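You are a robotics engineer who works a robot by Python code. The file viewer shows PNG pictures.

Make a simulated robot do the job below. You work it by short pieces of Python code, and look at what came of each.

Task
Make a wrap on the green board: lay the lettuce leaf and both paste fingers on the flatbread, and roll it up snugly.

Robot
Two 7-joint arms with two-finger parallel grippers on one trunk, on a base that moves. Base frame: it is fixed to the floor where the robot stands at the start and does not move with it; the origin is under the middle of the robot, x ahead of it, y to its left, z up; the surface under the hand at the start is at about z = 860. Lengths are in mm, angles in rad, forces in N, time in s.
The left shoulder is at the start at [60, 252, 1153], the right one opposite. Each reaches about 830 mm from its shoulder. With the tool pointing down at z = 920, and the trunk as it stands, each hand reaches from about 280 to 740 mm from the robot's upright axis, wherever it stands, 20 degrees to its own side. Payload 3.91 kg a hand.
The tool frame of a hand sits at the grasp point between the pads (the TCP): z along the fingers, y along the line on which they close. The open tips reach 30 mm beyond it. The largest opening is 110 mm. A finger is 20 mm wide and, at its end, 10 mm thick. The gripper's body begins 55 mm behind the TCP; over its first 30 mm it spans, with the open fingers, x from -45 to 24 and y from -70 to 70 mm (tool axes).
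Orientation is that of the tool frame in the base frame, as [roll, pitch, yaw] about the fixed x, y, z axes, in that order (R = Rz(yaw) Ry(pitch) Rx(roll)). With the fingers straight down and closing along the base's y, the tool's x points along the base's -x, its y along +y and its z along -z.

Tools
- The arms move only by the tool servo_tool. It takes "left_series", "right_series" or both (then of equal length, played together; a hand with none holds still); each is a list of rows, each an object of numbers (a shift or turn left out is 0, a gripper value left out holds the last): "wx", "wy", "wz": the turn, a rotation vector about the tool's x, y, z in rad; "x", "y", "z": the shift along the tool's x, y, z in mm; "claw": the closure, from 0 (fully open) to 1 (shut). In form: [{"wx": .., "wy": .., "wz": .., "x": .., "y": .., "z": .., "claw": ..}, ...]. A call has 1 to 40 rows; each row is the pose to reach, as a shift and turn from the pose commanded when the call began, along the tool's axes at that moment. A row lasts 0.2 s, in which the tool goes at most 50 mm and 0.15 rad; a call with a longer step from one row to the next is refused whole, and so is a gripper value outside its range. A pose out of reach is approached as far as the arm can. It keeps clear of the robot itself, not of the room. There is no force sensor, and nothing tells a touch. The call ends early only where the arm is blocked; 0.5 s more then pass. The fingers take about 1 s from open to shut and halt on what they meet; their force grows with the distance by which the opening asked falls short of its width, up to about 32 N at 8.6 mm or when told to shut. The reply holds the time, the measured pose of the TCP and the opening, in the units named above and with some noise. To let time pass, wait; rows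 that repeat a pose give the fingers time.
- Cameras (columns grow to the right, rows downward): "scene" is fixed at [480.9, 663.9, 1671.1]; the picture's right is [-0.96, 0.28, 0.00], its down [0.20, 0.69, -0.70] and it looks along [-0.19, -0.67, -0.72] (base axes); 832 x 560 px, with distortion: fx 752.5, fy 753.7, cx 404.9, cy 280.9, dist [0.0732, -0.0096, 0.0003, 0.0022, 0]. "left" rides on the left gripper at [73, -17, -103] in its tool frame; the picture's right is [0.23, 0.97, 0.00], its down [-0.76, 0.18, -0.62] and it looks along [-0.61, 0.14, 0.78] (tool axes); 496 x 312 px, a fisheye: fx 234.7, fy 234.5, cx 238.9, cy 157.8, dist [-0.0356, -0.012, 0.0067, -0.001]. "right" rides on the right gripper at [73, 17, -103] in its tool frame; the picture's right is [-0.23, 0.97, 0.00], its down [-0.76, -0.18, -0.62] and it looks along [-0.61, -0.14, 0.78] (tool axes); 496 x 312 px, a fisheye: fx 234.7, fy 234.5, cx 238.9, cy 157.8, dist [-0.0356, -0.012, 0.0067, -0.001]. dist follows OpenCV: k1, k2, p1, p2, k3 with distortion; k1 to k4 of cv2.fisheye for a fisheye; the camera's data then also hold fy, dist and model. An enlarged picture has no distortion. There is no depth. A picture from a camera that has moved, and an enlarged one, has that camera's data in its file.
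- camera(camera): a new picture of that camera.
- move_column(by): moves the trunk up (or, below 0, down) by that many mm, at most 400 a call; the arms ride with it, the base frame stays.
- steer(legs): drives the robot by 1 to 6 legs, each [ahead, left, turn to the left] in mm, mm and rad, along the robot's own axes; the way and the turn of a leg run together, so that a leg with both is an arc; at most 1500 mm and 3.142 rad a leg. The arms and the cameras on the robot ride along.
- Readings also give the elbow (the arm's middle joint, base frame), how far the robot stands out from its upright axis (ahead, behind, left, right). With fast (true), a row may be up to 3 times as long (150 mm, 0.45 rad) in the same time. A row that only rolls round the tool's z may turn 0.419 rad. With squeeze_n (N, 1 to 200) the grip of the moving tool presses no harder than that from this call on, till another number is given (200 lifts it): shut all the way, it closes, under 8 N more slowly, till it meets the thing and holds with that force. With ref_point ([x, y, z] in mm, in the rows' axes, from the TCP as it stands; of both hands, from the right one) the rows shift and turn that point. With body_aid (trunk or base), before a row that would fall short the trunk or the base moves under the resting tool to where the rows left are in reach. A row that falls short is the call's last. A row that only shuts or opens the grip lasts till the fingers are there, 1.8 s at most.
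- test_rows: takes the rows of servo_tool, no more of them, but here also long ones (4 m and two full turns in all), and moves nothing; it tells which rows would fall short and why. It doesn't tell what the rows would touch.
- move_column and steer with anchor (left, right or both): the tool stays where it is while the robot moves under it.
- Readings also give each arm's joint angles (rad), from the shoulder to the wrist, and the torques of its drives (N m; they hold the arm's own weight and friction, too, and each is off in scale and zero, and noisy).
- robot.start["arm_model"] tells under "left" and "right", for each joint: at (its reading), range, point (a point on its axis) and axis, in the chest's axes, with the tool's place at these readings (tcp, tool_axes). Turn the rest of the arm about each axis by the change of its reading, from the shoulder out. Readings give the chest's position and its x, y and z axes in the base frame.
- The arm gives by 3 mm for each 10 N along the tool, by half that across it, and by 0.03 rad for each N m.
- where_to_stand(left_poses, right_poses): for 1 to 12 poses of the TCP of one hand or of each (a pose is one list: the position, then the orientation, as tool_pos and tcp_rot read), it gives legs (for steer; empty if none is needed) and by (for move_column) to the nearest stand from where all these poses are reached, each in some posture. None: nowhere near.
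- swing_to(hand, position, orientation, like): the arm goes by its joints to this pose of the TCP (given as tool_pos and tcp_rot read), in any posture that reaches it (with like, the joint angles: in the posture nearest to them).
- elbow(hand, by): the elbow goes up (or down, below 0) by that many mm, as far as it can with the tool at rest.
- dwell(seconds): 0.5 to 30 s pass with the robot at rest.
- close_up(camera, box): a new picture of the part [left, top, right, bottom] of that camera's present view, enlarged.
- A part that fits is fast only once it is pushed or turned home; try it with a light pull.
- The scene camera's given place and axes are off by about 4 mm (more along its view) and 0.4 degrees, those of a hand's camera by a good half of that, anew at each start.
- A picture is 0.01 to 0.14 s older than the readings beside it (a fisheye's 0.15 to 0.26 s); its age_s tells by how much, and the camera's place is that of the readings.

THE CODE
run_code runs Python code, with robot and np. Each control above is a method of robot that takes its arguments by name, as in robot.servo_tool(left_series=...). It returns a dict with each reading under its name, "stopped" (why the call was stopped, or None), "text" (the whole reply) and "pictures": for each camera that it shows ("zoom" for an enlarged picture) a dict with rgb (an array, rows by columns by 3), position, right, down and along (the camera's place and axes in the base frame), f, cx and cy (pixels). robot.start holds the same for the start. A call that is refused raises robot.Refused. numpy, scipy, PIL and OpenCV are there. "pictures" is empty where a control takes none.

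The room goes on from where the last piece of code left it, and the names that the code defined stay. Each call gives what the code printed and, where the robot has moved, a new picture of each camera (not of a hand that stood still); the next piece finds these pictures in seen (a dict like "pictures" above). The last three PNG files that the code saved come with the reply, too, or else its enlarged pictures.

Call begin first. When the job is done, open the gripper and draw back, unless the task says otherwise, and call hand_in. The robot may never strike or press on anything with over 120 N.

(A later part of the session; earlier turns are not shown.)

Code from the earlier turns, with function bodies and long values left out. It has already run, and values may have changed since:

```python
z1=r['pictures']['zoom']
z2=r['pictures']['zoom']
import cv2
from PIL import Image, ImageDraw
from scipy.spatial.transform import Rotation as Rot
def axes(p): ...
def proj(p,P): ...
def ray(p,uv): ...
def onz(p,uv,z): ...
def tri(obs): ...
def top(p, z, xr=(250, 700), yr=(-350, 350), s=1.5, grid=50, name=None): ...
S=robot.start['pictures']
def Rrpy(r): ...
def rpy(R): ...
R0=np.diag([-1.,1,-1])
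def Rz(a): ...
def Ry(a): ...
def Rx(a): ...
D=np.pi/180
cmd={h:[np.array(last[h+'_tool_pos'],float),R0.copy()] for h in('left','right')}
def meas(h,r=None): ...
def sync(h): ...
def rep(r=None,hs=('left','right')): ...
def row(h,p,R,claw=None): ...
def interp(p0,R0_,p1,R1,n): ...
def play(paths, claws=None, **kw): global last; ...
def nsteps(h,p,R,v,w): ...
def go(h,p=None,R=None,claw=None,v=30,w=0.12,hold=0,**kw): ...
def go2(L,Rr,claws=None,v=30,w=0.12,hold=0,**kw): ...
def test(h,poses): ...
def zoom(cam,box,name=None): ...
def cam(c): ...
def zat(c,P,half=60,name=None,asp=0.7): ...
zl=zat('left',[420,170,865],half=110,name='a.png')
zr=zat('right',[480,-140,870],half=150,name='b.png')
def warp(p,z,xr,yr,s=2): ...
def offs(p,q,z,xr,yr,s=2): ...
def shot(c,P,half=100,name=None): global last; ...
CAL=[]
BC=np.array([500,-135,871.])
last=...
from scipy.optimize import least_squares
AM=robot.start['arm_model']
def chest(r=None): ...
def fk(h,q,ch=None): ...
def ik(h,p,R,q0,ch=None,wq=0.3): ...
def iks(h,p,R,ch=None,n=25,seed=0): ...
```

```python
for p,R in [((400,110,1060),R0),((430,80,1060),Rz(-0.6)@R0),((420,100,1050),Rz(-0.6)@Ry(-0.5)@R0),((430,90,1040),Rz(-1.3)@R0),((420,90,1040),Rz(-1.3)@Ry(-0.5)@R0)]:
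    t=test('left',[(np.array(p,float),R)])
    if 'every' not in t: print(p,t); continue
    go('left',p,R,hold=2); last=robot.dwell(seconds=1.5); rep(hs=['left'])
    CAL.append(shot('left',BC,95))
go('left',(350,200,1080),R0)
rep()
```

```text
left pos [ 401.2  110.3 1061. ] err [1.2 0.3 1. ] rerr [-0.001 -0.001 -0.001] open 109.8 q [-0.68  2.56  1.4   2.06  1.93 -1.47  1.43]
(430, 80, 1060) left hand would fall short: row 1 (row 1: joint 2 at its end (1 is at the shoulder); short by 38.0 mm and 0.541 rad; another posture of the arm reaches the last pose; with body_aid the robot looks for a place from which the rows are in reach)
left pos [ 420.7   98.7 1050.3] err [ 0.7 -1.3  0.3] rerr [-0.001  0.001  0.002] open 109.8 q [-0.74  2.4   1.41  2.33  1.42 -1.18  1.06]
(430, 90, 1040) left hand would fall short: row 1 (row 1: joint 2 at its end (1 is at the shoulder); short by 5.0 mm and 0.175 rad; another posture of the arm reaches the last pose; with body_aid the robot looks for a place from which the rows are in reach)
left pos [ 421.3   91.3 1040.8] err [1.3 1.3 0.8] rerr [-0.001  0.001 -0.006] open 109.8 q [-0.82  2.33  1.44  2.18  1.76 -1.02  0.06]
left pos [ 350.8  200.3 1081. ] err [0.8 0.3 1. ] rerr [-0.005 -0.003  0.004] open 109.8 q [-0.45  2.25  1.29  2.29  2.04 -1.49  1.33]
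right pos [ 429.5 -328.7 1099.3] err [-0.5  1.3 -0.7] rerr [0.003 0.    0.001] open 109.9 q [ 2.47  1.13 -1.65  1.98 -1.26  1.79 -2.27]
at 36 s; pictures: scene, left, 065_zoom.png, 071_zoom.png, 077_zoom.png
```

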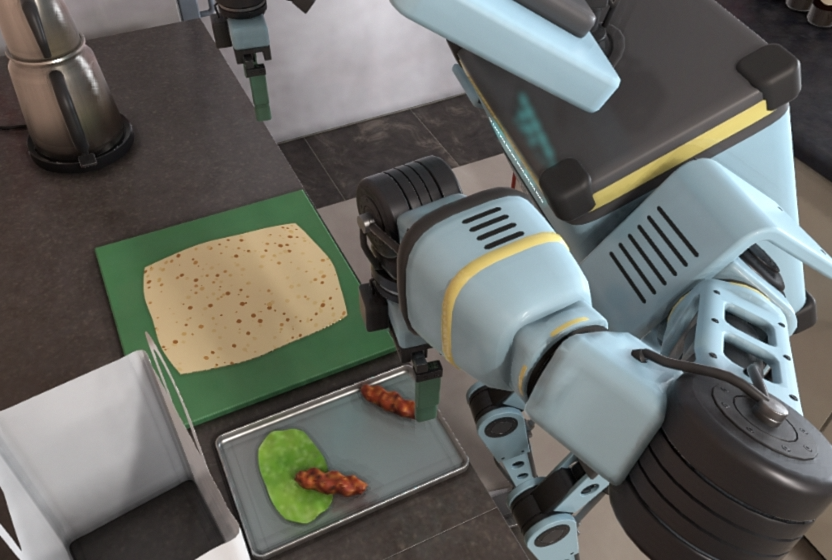

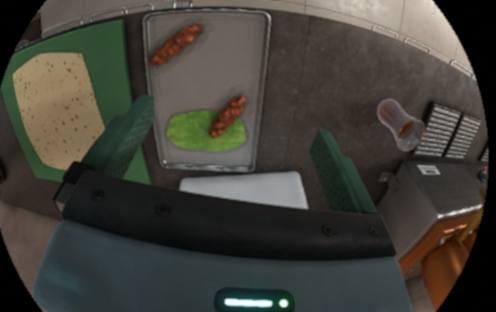

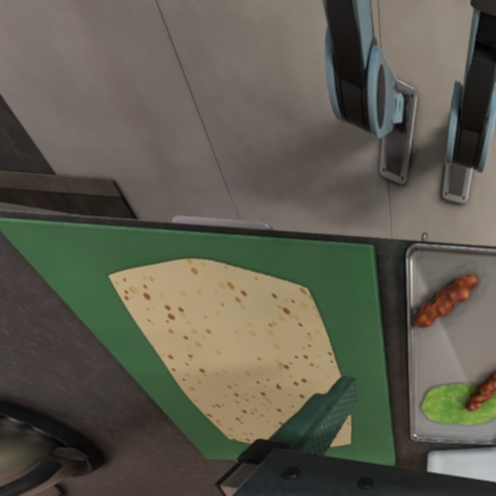

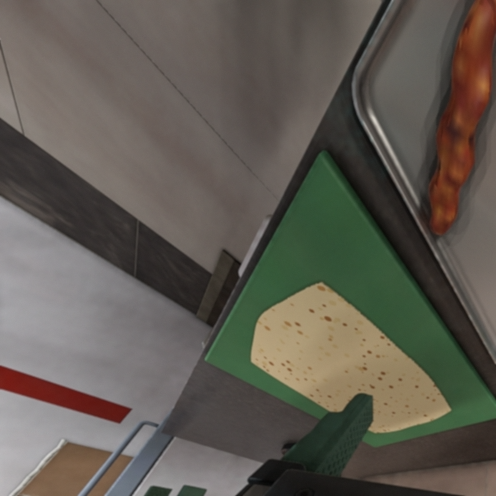

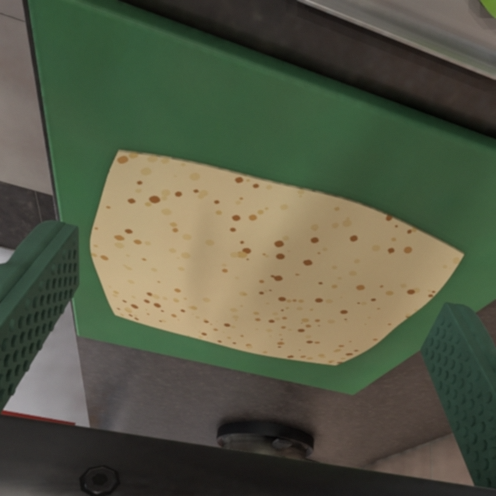

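```python
xr=(330,670);yr=(-300,30);s=2;Z0=871
def feat(p):
    im=warp(p,Z0,xr,yr,s).astype(np.float32)
    m=(im[...,0]>im[...,1]*1.03)&(im[...,0]>90)&(im[...,0]>im[...,2]*1.15)
    m=cv2.erode(cv2.morphologyEx(m.astype(np.uint8),cv2.MORPH_CLOSE,np.ones((9,9))),np.ones((9,9)))
    g=np.log(im[...,2]+5); f=(cv2.GaussianBlur(g,(0,0),1.5)-cv2.GaussianBlur(g,(0,0),5))*m
    return f,m
F=[feat(p) for p in CAL]
f0,m0=F[0]
mn=(f0==cv2.erode(f0,np.ones((15,15))))&(f0<-0.12)
pk=[(r_,c_) for r_,c_ in zip(*np.nonzero(mn))]
print(len(pk))
def xy(r_,c_): return np.array([xr[1]-r_/s,yr[1]-c_/s,Z0])
obs=[]
h=22;M=26
for j,(r_,c_) in enumerate(pk):
    if min(r_,c_)<h+M or r_+h+M>=f0.shape[0] or c_+h+M>=f0.shape[1]: continue
    T=f0[r_-h:r_+h+1,c_-h:c_+h+1]
    obs.append((0,j,proj(CAL[0],xy(r_,c_))))
    for i in range(1,len(CAL)):
        f,m=F[i]
        res=cv2.matchTemplate(f[r_-h-M:r_+h+M+1,c_-h-M:c_+h+M+1],T,cv2.TM_CCOEFF_NORMED)
        _,mx,_,(a,b)=cv2.minMaxLoc(res)
        if mx>0.8 and 0<a<2*M and 0<b<2*M:
            da=0.5*(res[b,a-1]-res[b,a+1])/(res[b,a-1]-2*mx+res[b,a+1]); db=0.5*(res[b-1,a]-res[b+1,a])/(res[b-1,a]-2*mx+res[b+1,a])
            obs.append((i,j,proj(CAL[i],xy(r_+b+db-M,c_+a+da-M))))
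print(np.bincount([o[0] for o in obs]))
COR={'scene':np.zeros(6),'left':np.zeros(6),'right':np.zeros(6)}
def corr(p,c=None,tool=None,C=None):
    c=c or p['cam']; v=(C or COR)[c]; q=dict(p)
    Rt=np.eye(3) if c=='scene' else (tool or p.get('tool') or meas(c))[1]
    dR=Rot.from_rotvec(Rt@v[3:]).as_matrix()
    q['position']=p['position']+Rt@v[:3]
    for k in('right','down','along'): q[k]=dR@p[k]
    q['cam']=c
    return q
js=sorted({o[1] for o in obs}); ji={j:k for k,j in enumerate(js)}
OI=[(np.array([ji[o[1]] for o in obs if o[0]==i],int),np.array([o[2] for o in obs if o[0]==i])) for i in range(len(CAL))]
def unpack(x): return {'scene':x[:6],'left':x[6:12],'right':x[12:18]},x[18],x[19:].reshape(-1,2)
def res_(x):
    C,z,P=unpack(x); P=np.c_[P,np.full(len(P),z)]; out=[]
    for i,(idx,uv) in enumerate(OI):
        if len(idx): out.append(((proj(corr(CAL[i],C=C),P[idx])-uv)/0.7).ravel())
    out.append(x[:6]/np.array([4,4,4,.007,.007,.007])); out.append(x[6:18]/np.tile([2.2,2.2,2.2,.004,.004,.004],2))
    return np.concatenate(out)
x0=np.r_[np.zeros(18),Z0,np.array([xy(*pk[j])[:2] for j in js]).ravel()]
sol=least_squares(res_,x0,loss='soft_l1',x_scale='jac')
C,zb,P=unpack(sol.x); print({k:v.round(4) for k,v in C.items()},zb)
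P3=np.c_[P,np.full(len(P),zb)]
for i,(idx,uv) in enumerate(OI):
    if len(idx):
        e=proj(corr(CAL[i],C=C),P3[idx])-uv; print(i,CAL[i]['cam'],len(idx),np.median(np.abs(e)).round(2),e.mean(0).round(2))
COR=C
```

```text
145
[145 136 132 103 128 128  78  66  25  44]
{'scene': array([ 1.5036e+00,  5.0060e-01,  3.7559e+00, -1.9000e-03,  5.0000e-04,
        8.4000e-03]), 'left': array([ 5.4987e+00,  1.2546e+00,  4.8600e-02, -1.6000e-03, -6.8000e-03,
       -5.0000e-03]), 'right': array([-1.045 , -3.2539, -2.0445, -0.0076, -0.0075, -0.0036])} 875.2552411466693
0 scene 145 0.07 [-0. -0.]
1 right 136 0.23 [0.37 0.09]
2 right 132 0.36 [-0.33 -0.44]
3 right 103 0.45 [-0.42 -0.16]
4 right 128 0.3 [0.16 0.42]
5 right 128 0.42 [0.62 0.26]
6 right 78 0.32 [-0.62  0.26]
7 left 66 0.28 [0.3  0.55]
8 left 25 1.03 [0.6  0.61]
9 left 44 0.33 [1.31 1.35]
at 36 s; pictures: none, as the robot has not moved
```

```python
def jac(h,r=None):
    r=r or last
    q=np.array(r[h+'_joint angles']);ch=chest(r);p,R,_=fk(h,q,ch);J=np.zeros((6,7))
    for i in range(7):
        dq=q.copy();dq[i]+=1e-4;p2,R2,_=fk(h,dq,ch)
        J[:3,i]=(p2-p)/1e-4/1000;J[3:,i]=Rot.from_matrix(R2@R.T).as_rotvec()/1e-4
    return J
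def force(h,tau0,r=None):
    r=r or last
    J=jac(h,r)[:3]; return -np.linalg.lstsq(J.T,np.array(r[h+'_joint torques'])-tau0,rcond=None)[0]
def probe(h,d,n,lim=1.2,verbose=True):
    d=np.array(d,float);u=d/np.linalg.norm(d)
    e0=(meas(h)[0]-cmd[h][0])@u;tau0=np.array(last[h+'_joint torques'])
    for i in range(n):
        go(h,cmd[h][0]+d)
        p=meas(h)[0];e=(p-cmd[h][0])@u-e0
        if verbose: print(cmd[h][0].round(1),p,round(e,2),force(h,tau0).round(1))
        if e<-lim: return True
    return False
YAW=9.3*D
go('right',(450,-305,980),Rz(YAW)@R0,claw=1.0,squeeze_n=10)
go('right',(450,-305,918),v=20)
go('right',(450,-305,913),v=5)
rep(hs=['right'])
probe('right',(0,0,-1),16,lim=1.8)
zat('scene',(450,-305,885),half=50,name='a.png')
go('right',(450,-305,930),v=10)
```

```text
right pos [ 450.  -305.4  912.5] err [ 0.  -0.4 -0.5] rerr [0.    0.002 0.005] open 56.1 q [ 2.13  1.07 -1.83  2.01 -1.6   1.4  -2.38]
[ 450. -305.  912.] [ 449.  -305.6  912.8] -1.3 [ 0.5 -0.6 -0.8]
[ 450. -305.  911.] [ 448.4 -305.2  910.8] -0.3 [-1.1 -1.   0.6]
[ 450. -305.  910.] [ 450.3 -304.4  909. ] 0.5 [ 1.2  0.9 -1. ]
[ 450. -305.  909.] [ 450.3 -304.4  908.5] 0.0 [ 2.   0.3 -4.2]
[ 450. -305.  908.] [ 450.5 -305.   908.9] -1.4 [-0.2 -0.8 -0. ]
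[ 450. -305.  907.] [ 449.6 -304.4  907.5] -1.0 [-0.6  0.3  0.5]
[ 450. -305.  906.] [ 449.3 -304.5  906.9] -1.4 [-1.  -0.9  0.9]
[ 450. -305.  905.] [ 449.8 -303.9  904.8] -0.3 [-0.3 -0.6  0. ]
[ 450. -305.  904.] [ 450.7 -304.4  904.2] -0.7 [ 1.4  0.7 -1.3]
[ 450. -305.  903.] [ 449.6 -305.6  902.6] -0.1 [-0.1 -0.5  0.1]
[ 450. -305.  902.] [ 450.8 -305.3  902.1] -0.6 [ 0.6  0.3 -0.6]
[ 450. -305.  901.] [ 450.8 -305.2  902.1] -1.6 [-0.9 -2.8  4.1]
[ 450. -305.  900.] [ 450.9 -305.   902.1] -2.6 [ 0.1 -0.6  5. ]
at 48 s; pictures: scene, right, a.png
```

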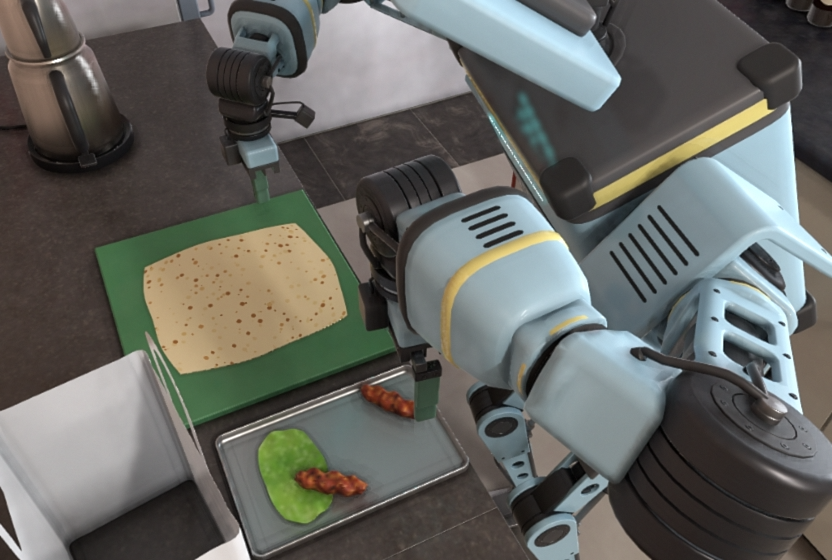

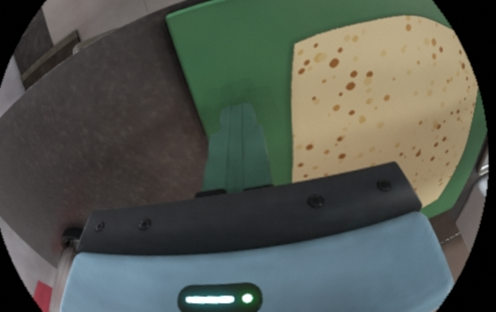

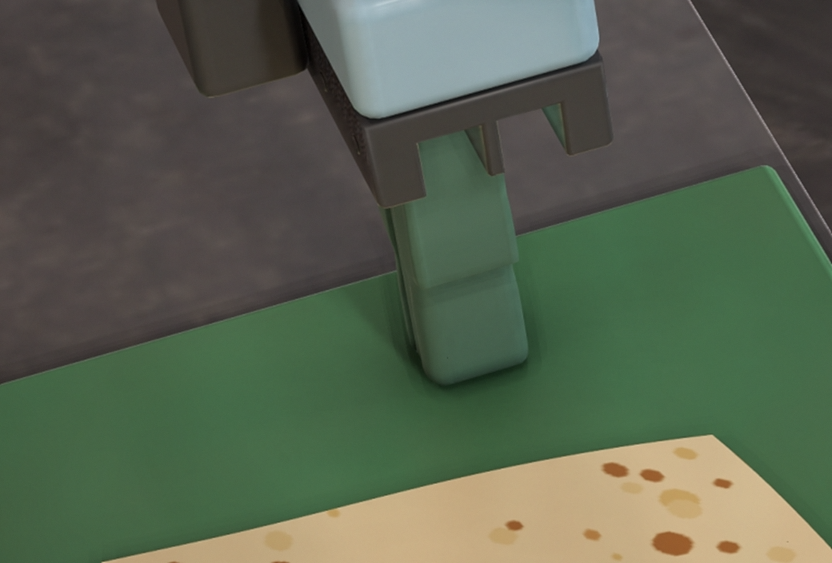

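```python
go('right',(430,-200,1080),Rz(0.9)@R0,claw=0,hold=3)
last=robot.dwell(seconds=0.5)
def cshot(c,P,half=100,name=None): return corr(shot(c,P,half,name))
def ccam(c): 
    p=cam(c); p['cam']=c; return corr(p)
a=cshot('right',(560,200,980),110,'a.png')
b=cshot('scene',(560,230,1000),150,'b.png')
c=cshot('left',(430,170,865),80)
top(c,866,xr=(270,570),yr=(30,300),s=3,name='t1.png')
print(test('right',[(np.array([430,0,1080.]),Rz(0.9)@R0),(np.array([440,200,1000.]),Rz(1.1)@R0),(np.array([440,200,895.]),Rz(1.1)@R0),(np.array([480,160,895.]),Rz(1.73)@R0)]))
```

```text
right hand would fall short: row 2, 3, 4 (row 2: the arm would meet the robot's body; short by 51.0 mm and 0.035 rad; another posture of the arm reaches the last pose; with body_aid the robot looks for a place from which the rows are in reach)
at 51 s; pictures: scene, right, a.png, b.png, t1.png
```

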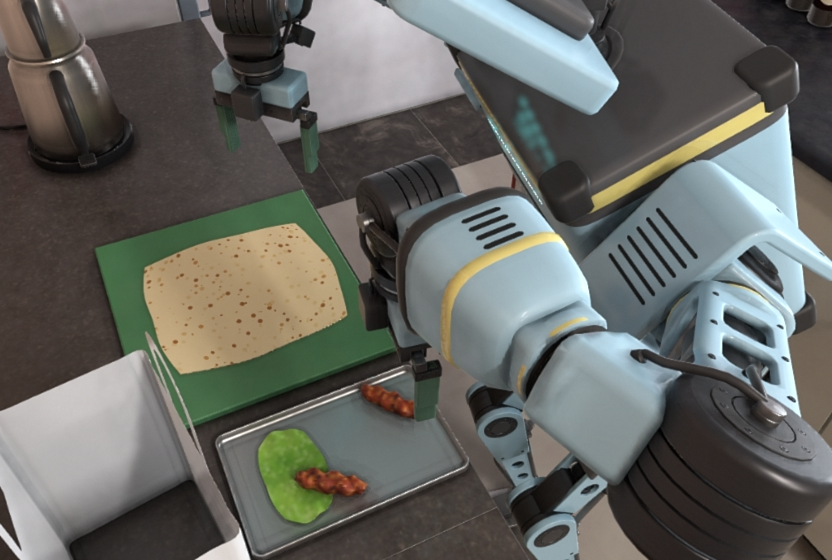

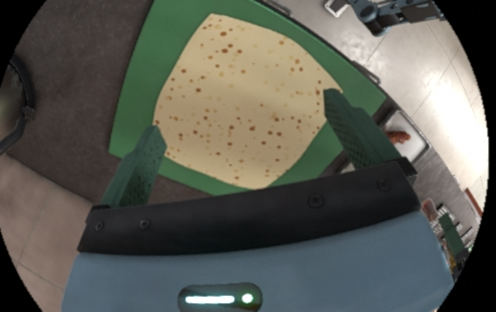

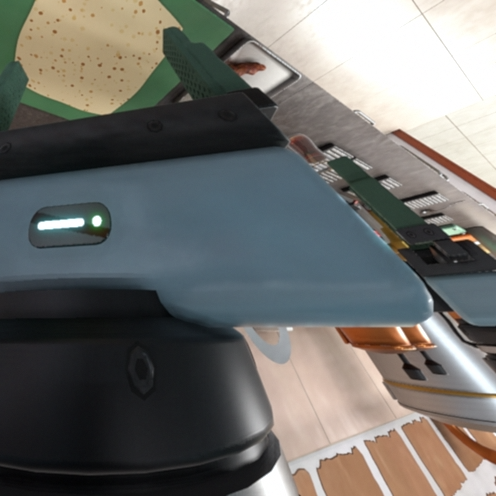

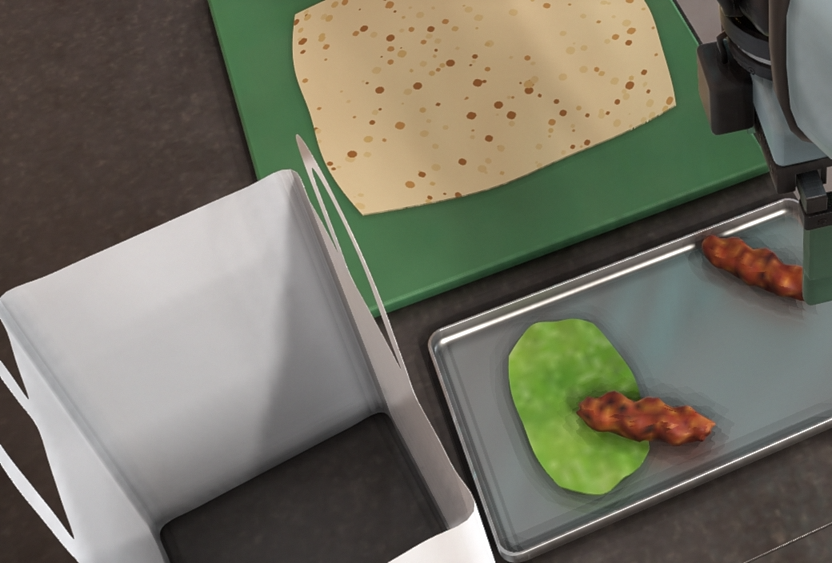

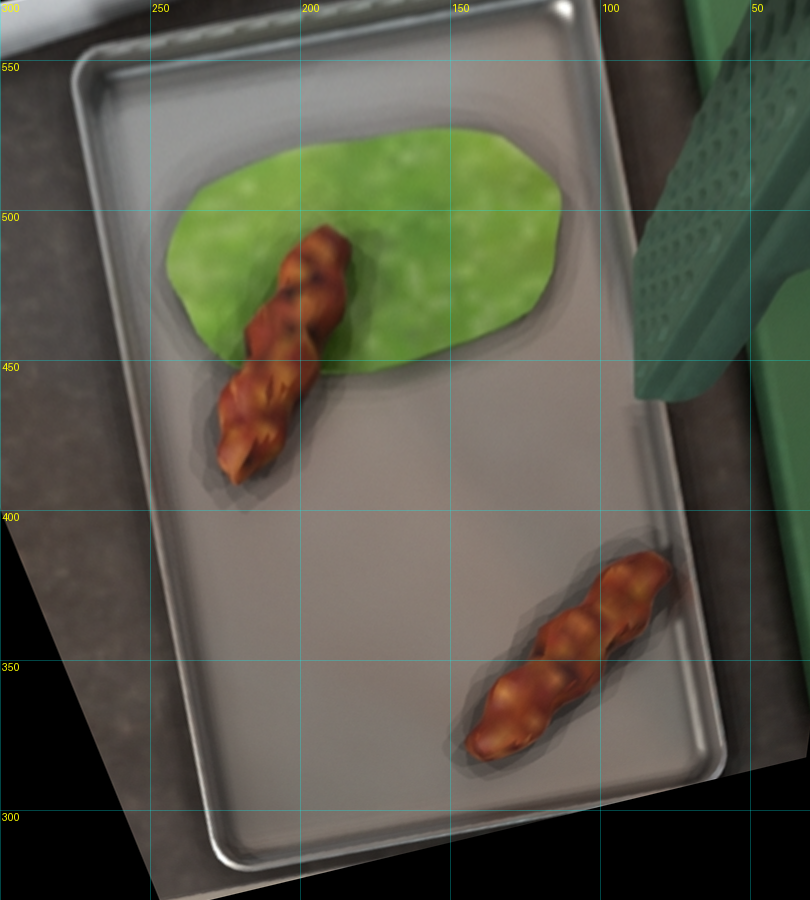

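```python
Sr=corr(S['right'],'right',meas('right',robot.start))
Image.fromarray(S['right']['rgb'][40:260,340:496]).resize((156*5,220*5),Image.BICUBIC).save('a.png')
print(onz(Sr,(381,109),860),onz(Sr,(441,78),860))
for uv in[(292,172),(298,135),(470,515),(3,295),(385,413)]:
    print(uv,[onz(b,uv,z).round(0).tolist() for z in(860,1050,1100,1150,1200)])
top(b,877,xr=(270,570),yr=(30,300),s=3,name='t2.png')
top(c,877,xr=(270,570),yr=(30,300),s=3,name='t1.png')
for z in (862,864,866,868,870): print(z,offs(b,c,z,(450,545),(90,190)))
```

```text
[615.08288444 155.47513192 860.        ] [540.42231408 374.70874502 860.        ]
(292, 172) [[654.0, -70.0, 860.0], [614.0, 101.0, 1050.0], [603.0, 146.0, 1100.0], [593.0, 191.0, 1150.0], [582.0, 236.0, 1200.0]]
(298, 135) [[648.0, -106.0, 860.0], [609.0, 74.0, 1050.0], [599.0, 121.0, 1100.0], [589.0, 168.0, 1150.0], [579.0, 216.0, 1200.0]]
(470, 515) [[559.0, 231.0, 860.0], [541.0, 332.0, 1050.0], [537.0, 359.0, 1100.0], [532.0, 385.0, 1150.0], [527.0, 412.0, 1200.0]]
(3, 295) [[846.0, -13.0, 860.0], [762.0, 145.0, 1050.0], [739.0, 187.0, 1100.0], [717.0, 228.0, 1150.0], [695.0, 270.0, 1200.0]]
(385, 413) [[603.0, 148.0, 860.0], [575.0, 268.0, 1050.0], [568.0, 300.0, 1100.0], [560.0, 332.0, 1150.0], [553.0, 363.0, 1200.0]]
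862 (0.7, -5.5, -4.5)
864 (0.69, -4.5, -3.5)
866 (0.68, -3.0, -2.5)
868 (0.66, -1.5, -1.5)
870 (0.61, 0.0, 0.0)
at 51 s; pictures: a.png, t2.png, t1.png
```

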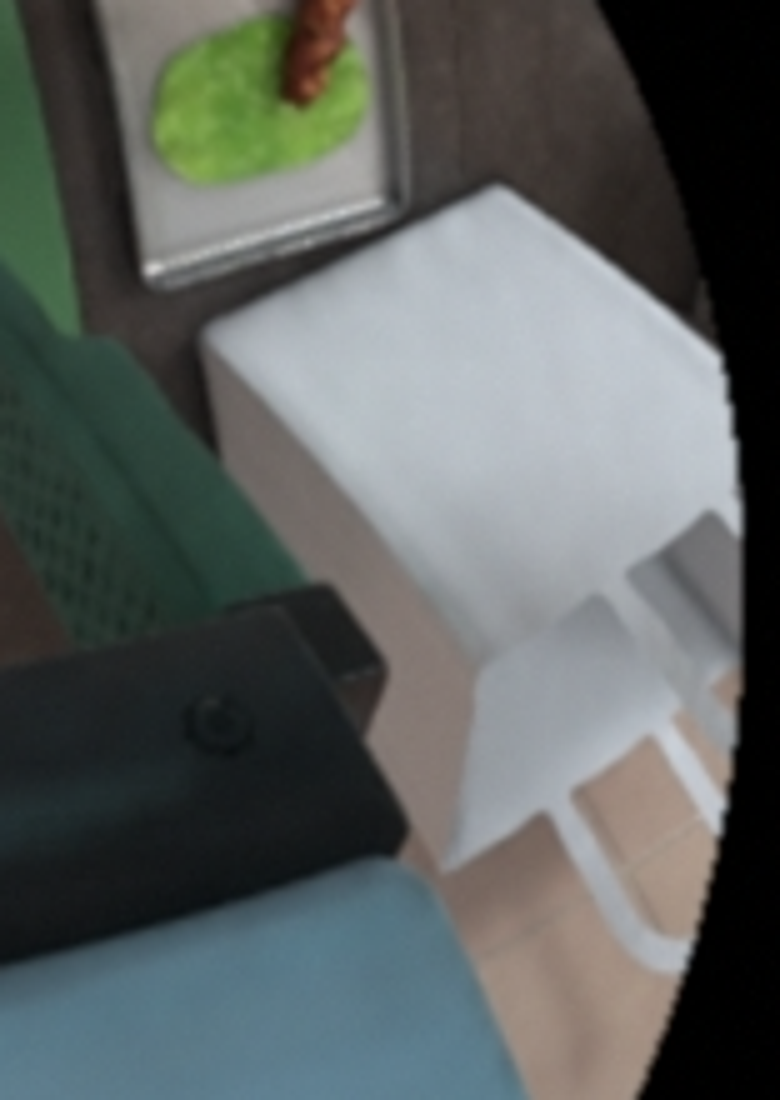

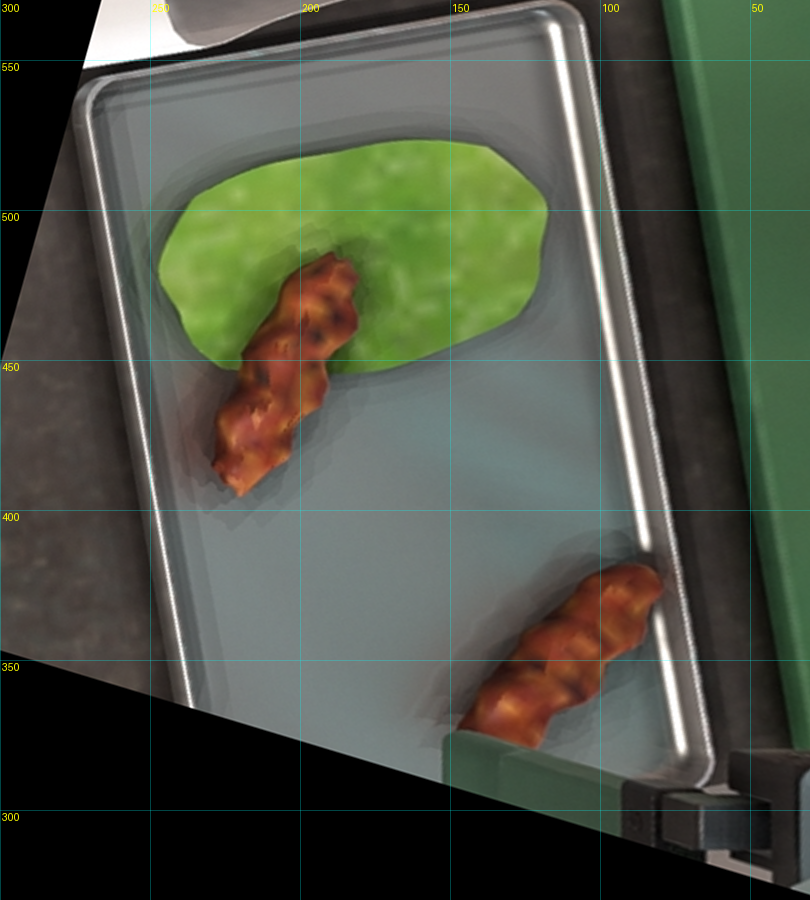

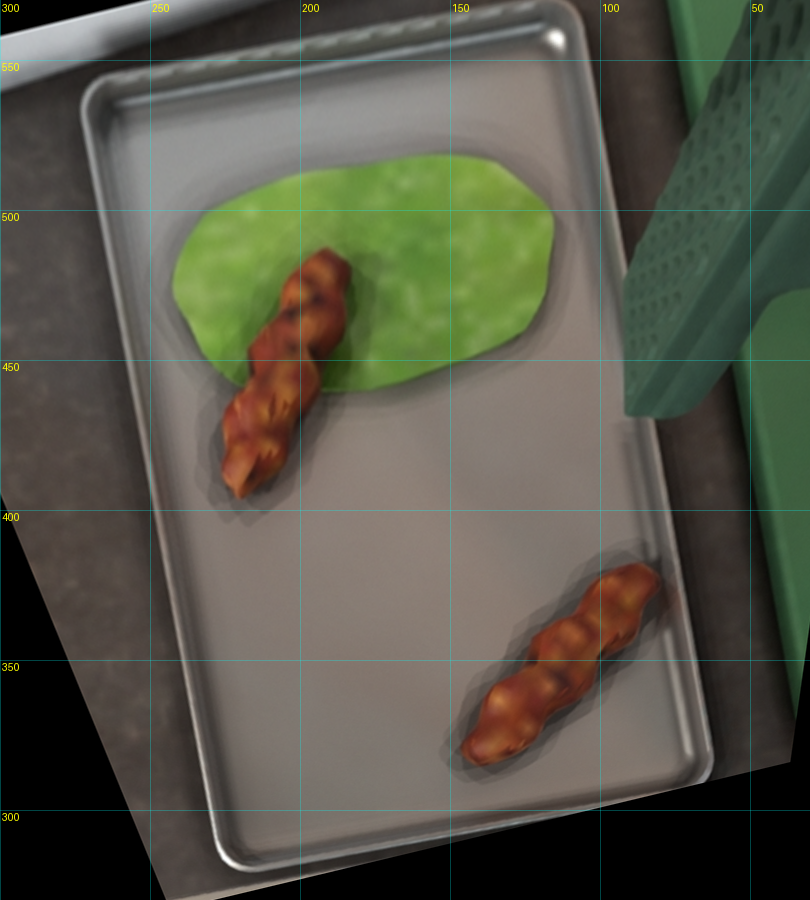

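```python
sc=ccam('scene'); S0=corr(S['scene'],'scene')
for n,uv,z in[('kettle',(80,150),860),('cab floor',(790,520),0),('cab floor2',(770,495),0),('cab top',(790,40),860),('cab top',(740,0),860),('red',(510,228),0),('wall',(400,110),0),('foot',(510,528),0)]:
    print(n,onz(S0,uv,z).round(0))
top(S0,0,xr=(-900,600),yr=(-1800,300),s=0.5,grid=200,name='t1.png')
q0=np.array(last['left_joint angles'])
q1,e=ik('left',np.array([330,280,1100.]),R0,np.array([2.4,0.8,-1.7,2.1,1.75,-1.5,1.4]));print(q1.round(2),e)
for t in np.linspace(0,1,9):
    p,R,pts=fk('left',q0+(q1-q0)*t);print(p.round(0),pts[3].round(0),pts[5].round(0),R[:,2].round(2))
```

```text
kettle [ 745. -578.  860.]
cab floor [-611.   74.    0.]
cab floor2 [-606.    7.    0.]
cab top [-710. -576.  860.]
cab top [-714. -769.  860.]
red [ -360. -1060.     0.]
wall [ -192. -1839.     0.]
foot [ 23. -72.   0.]
[ 2.55  1.18 -1.59  2.33  2.04 -1.76  1.2 ] 0.0002636421953434843
[ 350.  200. 1082.] [ 249.  493. 1279.] [ 350.  201. 1272.] [ 0. -0. -1.]
[ 354.  278. 1103.] [ 175.  524. 1300.] [ 342.  264. 1292.] [ 0.06  0.07 -1.  ]
[ 339.  338. 1114.] [ 110.  550. 1285.] [ 324.  328. 1303.] [ 0.08  0.05 -1.  ]
[ 323.  369. 1108.] [  69.  570. 1244.] [ 306.  378. 1297.] [ 0.09 -0.05 -0.99]
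[ 316.  371. 1093.] [  62.  582. 1195.] [ 299.  403. 1280.] [ 0.09 -0.17 -0.98]
[ 319.  350. 1083.] [  85.  585. 1158.] [ 308.  399. 1266.] [ 0.06 -0.26 -0.96]
[ 326.  318. 1081.] [ 128.  579. 1147.] [ 322.  370. 1264.] [ 0.02 -0.27 -0.96]
[ 329.  291. 1088.] [ 170.  567. 1168.] [ 331.  325. 1275.] [-0.01 -0.18 -0.98]
[ 330.  280. 1100.] [ 195.  548. 1218.] [ 330.  280. 1290.] [ 0. -0. -1.]
at 51 s; pictures: t1.png
```

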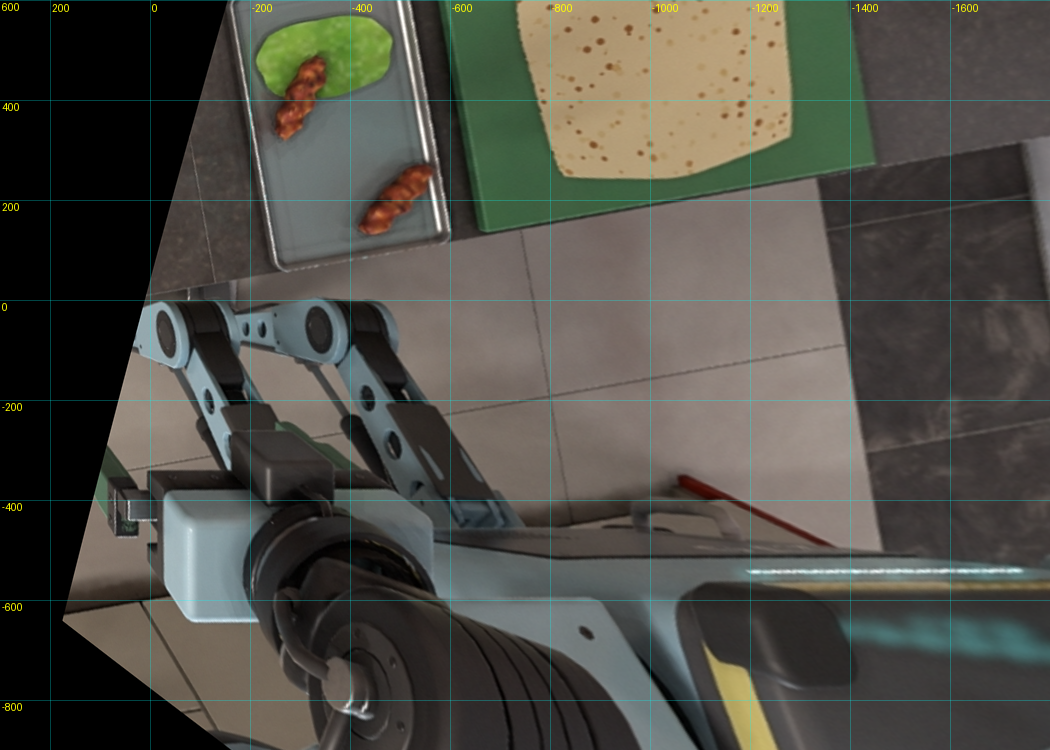

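```python
def swing(h,p,R,like=None):
    global last
    kw={} if like is None else {'like':[float(x) for x in like]}
    last=robot.swing_to(hand=h,position=[float(x) for x in p],orientation=[float(x) for x in rpy(R)],**kw)
    cmd[h]=[np.array(p,float),R.copy()]
    rep(hs=[h])
    if last['stopped']: sync(h)
swing('left',(330,280,1110),R0,q1)
go('right',(380,-200,1110),R0)
last=robot.steer(legs=[[0,0,YAW],[-25,-218,0]])
print(last['text'])
sync('left');sync('right')
```

```text
left pos [ 330.9  279.6 1110.1] err [ 0.9 -0.4  0.1] rerr [0.001 0.002 0.003] open 109.8 q [ 2.48  1.18 -1.51  2.32  2.05 -1.8   1.21]
time_s: 62.8
left_tool_pos: [290.0, 110.7, 1110.9]
left_tcp_rot: [-3.141, 0.0, -2.976]
left_opening: 109.8
left_joint angles: [2.484, 1.176, -1.508, 2.323, 2.046, -1.796, 1.21]
left_joint torques: [11.05, -3.03, 4.21, -3.35, -0.01, -0.02, 0.02]
left_elbow: [120.2, 355.6, 1217.5]
right_tool_pos: [416.9, -353.6, 1108.9]
right_tcp_rot: [-3.14, 0.004, -2.984]
right_opening: 110.2
right_joint angles: [2.532, 0.862, -1.646, 2.155, -1.122, 1.651, -1.841]
right_joint torques: [18.44, -0.94, 5.2, -5.06, 0.08, -0.02, 0.02]
right_elbow: [357.9, -651.6, 1260.2]
trunk travel left (down, up): [-410.0, 105.0]
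robot x, y, heading: [9.4, -218.9, 0.166]
stands out: [424.0, 287.0, 611.0, 552.0]
chest position: [51.6, -211.7, 1156.1]
chest axes: [[0.8887, 0.1453, -0.4349], [-0.1609, 0.987, 0.0008], [0.4293, 0.0692, 0.9005]]
at 63 s; pictures: scene, right, left
```

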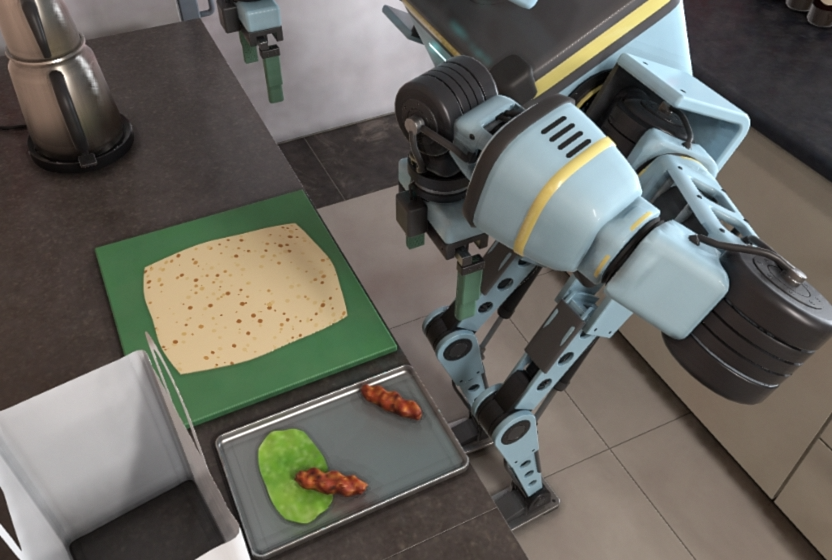

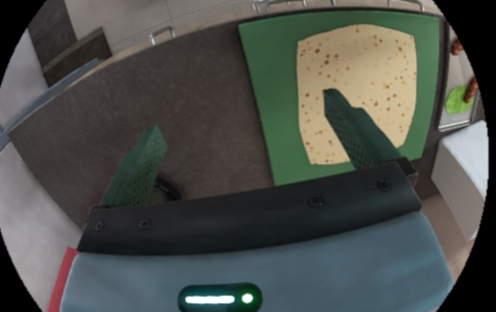

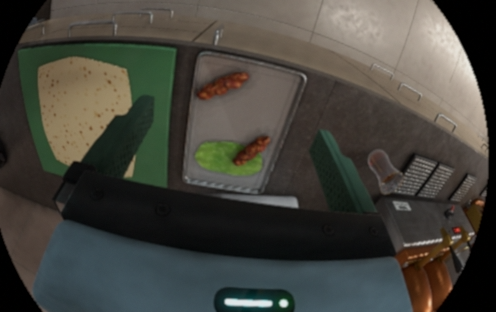

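```python
RB=Rz(YAW); OB=RB@np.array([0,-214,0.])
def B(u,w,z): return OB+RB@np.array([u,w,z],float)
def toB(p): return RB.T@(np.asarray(p,float)-OB)
def topB(p,z,ur=(290,680),wr=(-200,200),s=2,grid=50,name=None):
    q=dict(p); q['position']=toB(p['position'])
    for k in('right','down','along'): q[k]=RB.T@p[k]
    return top(q,z,ur,wr,s,grid,name)
sc=cshot('scene',BC,170)
topB(sc,875,name='t1.png')
rr=cshot('right',BC,100); 
print(offs(sc,rr,875,(380,520),(-250,-60)))
Rl=Rz(-21.8*D)@R0
go('left',(395,170,980),Rl,claw=1.0,squeeze_n=10,hold=3)
go('left',(395,170,915),v=20)
go('left',(395,170,903),v=5)
rep(hs=['left'])
probe('left',(0,0,-1),16,lim=2.2)
go('left',(395,170,960),v=15)
```

```text
(0.68, 1.5, 2.0)
left pos [395.8 171.2 901.7] err [ 0.8  1.2 -1.3] rerr [-0.     0.007 -0.   ] open 37.9 q [ 2.02  1.12 -1.75  2.01  1.5  -1.42  0.35]
[395. 170. 902.] [395.3 171.7 900.2] 0.5 [ 0.4 -0.3  0. ]
[395. 170. 901.] [396.  172.6 900.2] -0.5 [ 1.7 -0.6 -1. ]
[395. 170. 900.] [394.8 172.1 900.6] -1.9 [ 0.1 -0.1  0.4]
[395. 170. 899.] [394.9 172.8 898.1] -0.4 [-0.4 -0.3  0.8]
[395. 170. 898.] [396.6 171.8 897.7] -1.0 [-0.4 -0.   0.8]
[395. 170. 897.] [394.9 172.1 895.1] 0.6 [-0.3 -0.3  0.5]
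[395. 170. 896.] [395.5 171.5 895.4] -0.7 [ 2.1 -0.8 -2.5]
[395. 170. 895.] [396.  172.  894.8] -1.1 [-0.1 -0.   0.4]
[395. 170. 894.] [396.  172.  894.5] -1.8 [-1.3  0.   3.5]
[395. 170. 893.] [396.  172.  894.5] -2.8 [0.3 0.1 1.3]
at 75 s; pictures: scene, left, t1.png
```

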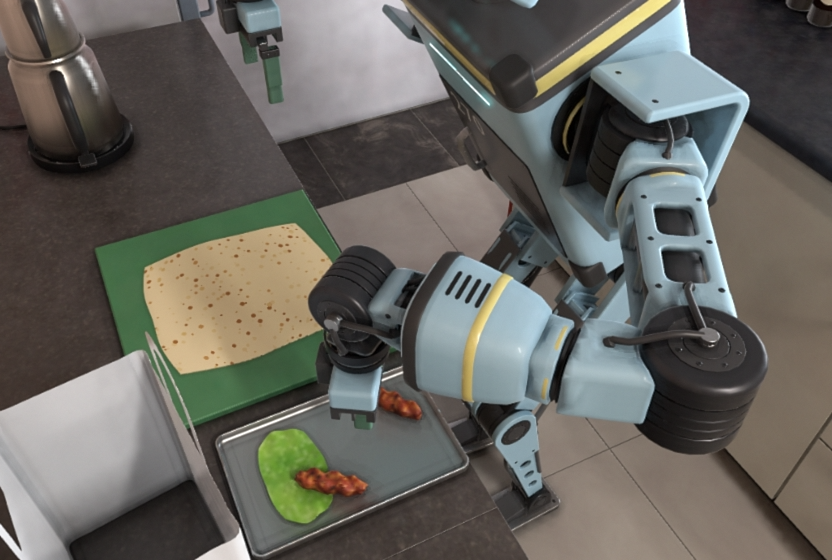

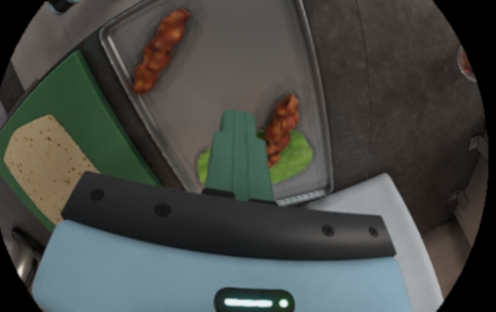

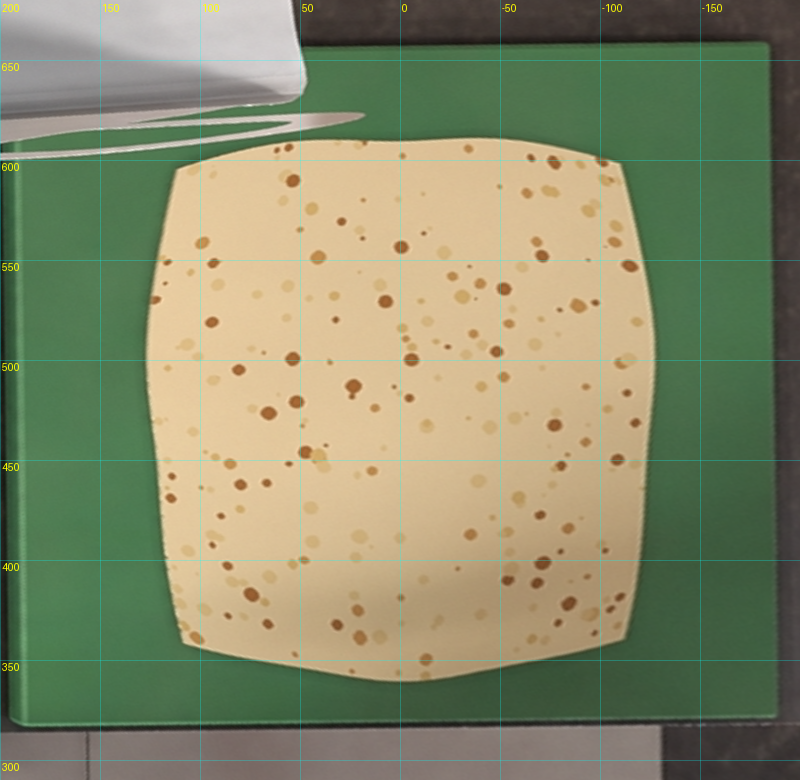

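```python
def cl(mm): return float(np.clip(1-mm/110,0,1))
go('left',(445,205,950),Rl,claw=cl(50),hold=4)
last=robot.dwell(seconds=0.5); rep(hs=['left'])
c=cshot('left',(445,205,877),90,'a.png')
top(c,878,xr=(380,540),yr=(110,270),s=5,grid=20,name='t1.png')
```

```text
left pos [446.4 206.7 949.5] err [ 1.4  1.7 -0.5] rerr [-0.001  0.001  0.001] open 50.0 q [ 2.13  1.07 -1.71  1.8   1.61 -1.51  0.18]
at 77 s; pictures: scene, left, a.png, t1.png
```

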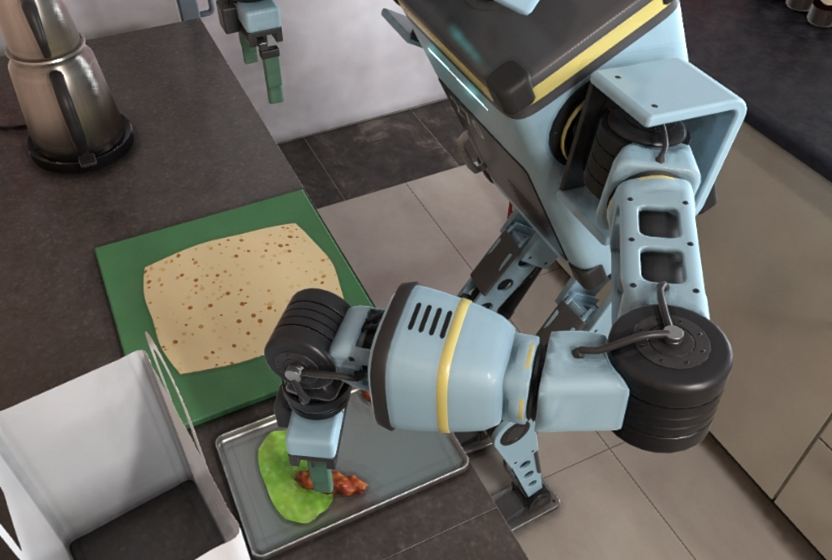

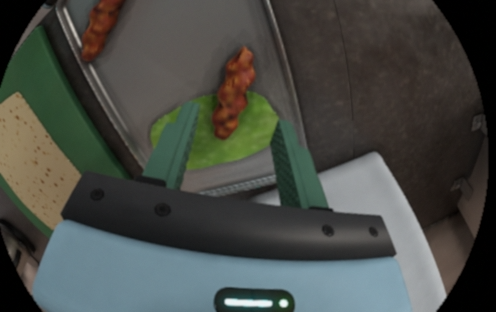

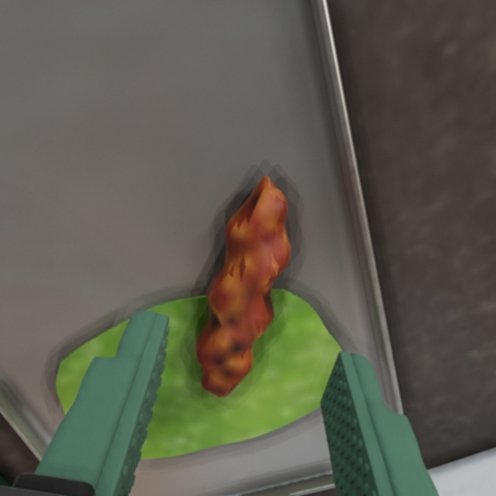

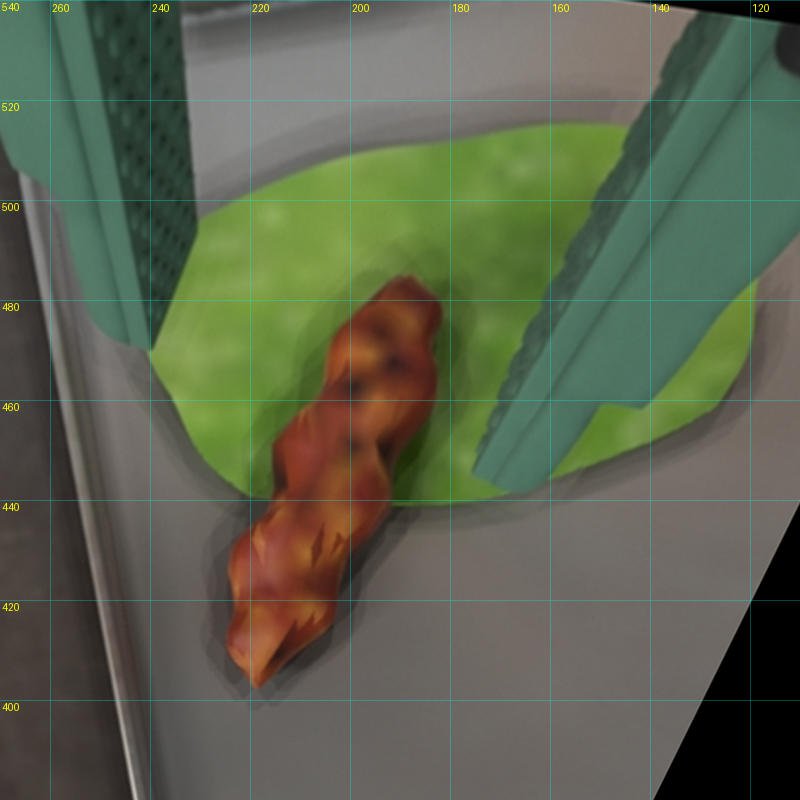

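```python
cmd['left'][0]=cmd['left'][0]+np.array([0.8,1.8,-0.5])
go('left',(444,204,901),v=12,claw=cl(50))
rep(hs=['left'])
go('left',claw=1.0,squeeze_n=3)
rep(hs=['left'])
for i in range(3):
    last=robot.dwell(seconds=0.7); print(last['left_opening'])
c=cshot('left',(445,205,877),70,'a.png')
```

```text
left pos [445.4 203.9 901.2] err [ 1.4 -0.1  0.2] rerr [-0.001  0.001  0.001] open 50.0 q [ 2.04  1.06 -1.73  1.79  1.54 -1.42  0.2 ]
left pos [445.4 203.9 901.1] err [ 1.4 -0.1  0.1] rerr [-0.001  0.001  0.001] open 26.4 q [ 2.04  1.06 -1.73  1.79  1.54 -1.42  0.2 ]
26.4
26.4
26.4
at 82 s; pictures: scene, left, a.png
```

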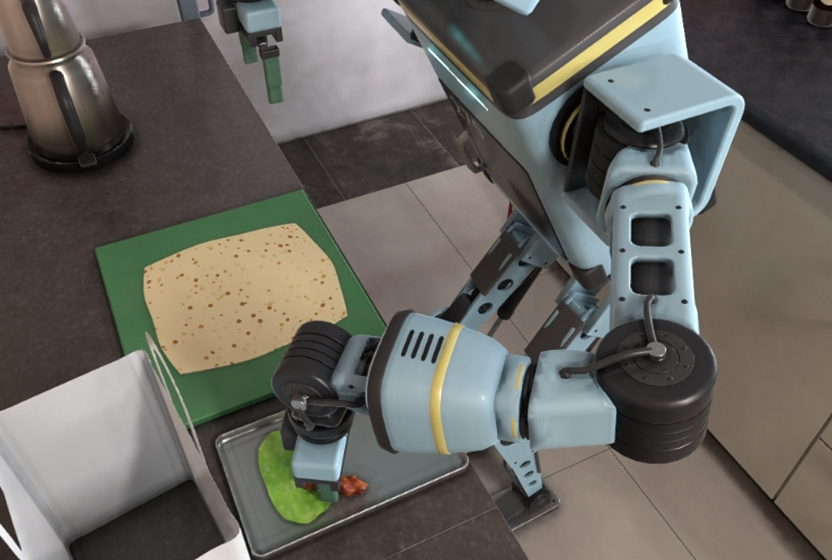

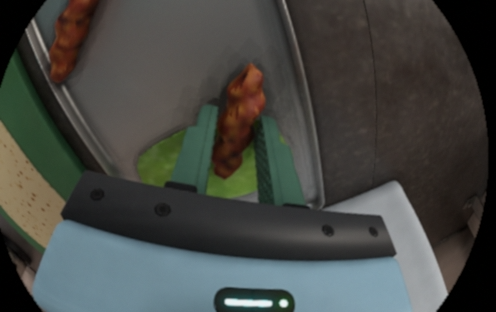

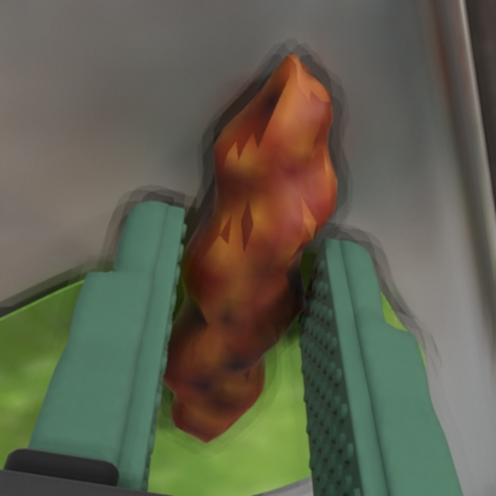

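```python
go('left',(444,204,935),v=8)
rep(hs=['left'])
c=cshot('left',(445,205,900),70,'a.png')
RlA=Rz(-12*D)@R0
if last['left_opening']>20:
    go('left',(357,186,925),RlA,v=15)
    go('left',(357,186,904),RlA,v=7)
    rep(hs=['left'])
    c=cshot('left',(357,186,877),90,'b.png')
```

```text
left pos [443.9 203.7 933.5] err [-0.1 -0.3 -1.5] rerr [-0.001  0.002  0.001] open 12.5 q [ 2.08  1.07 -1.69  1.8   1.58 -1.49  0.2 ]
at 84 s; pictures: scene, left, a.png
```

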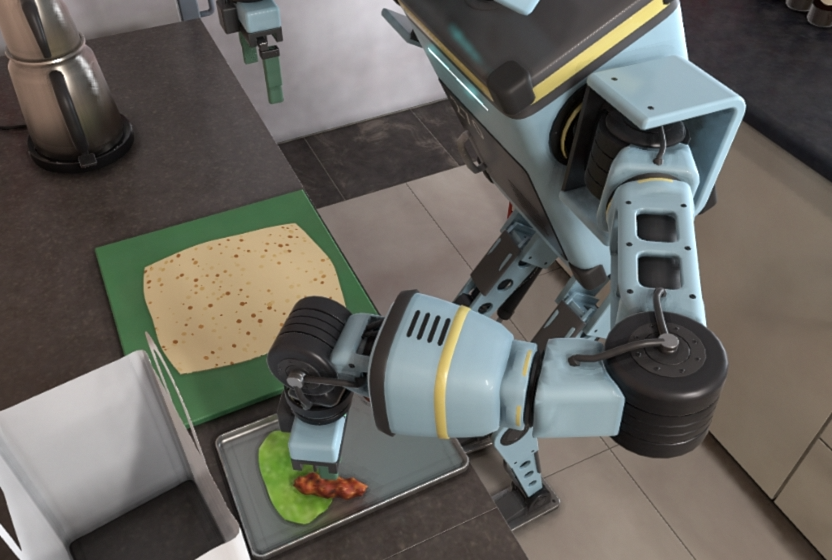

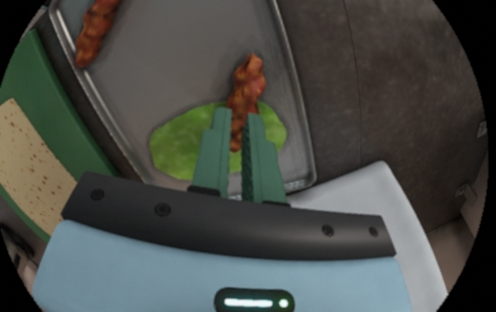

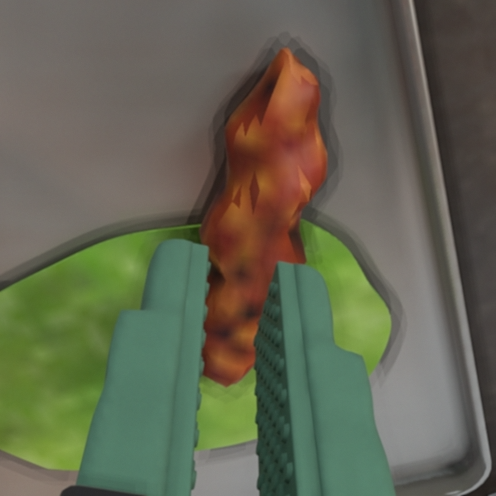

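```python
go('left',(444,204,950),claw=cl(50),hold=3)
go('left',(380,150,990),hold=2)
last=robot.dwell(seconds=0.5)
c=cshot('left',(445,205,877),55,'a.png')
sc=cshot('scene',(445,205,877),55,'b.png')
I1=top(c,878,xr=(390,500),yr=(160,250),s=5,grid=20);I2=top(sc,878,xr=(390,500),yr=(160,250),s=5,grid=20)
Image.fromarray(np.hstack([np.array(I1),np.array(I2)])).save('t1.png')
```

```text
at 87 s; pictures: scene, left, a.png, b.png, t1.png
```

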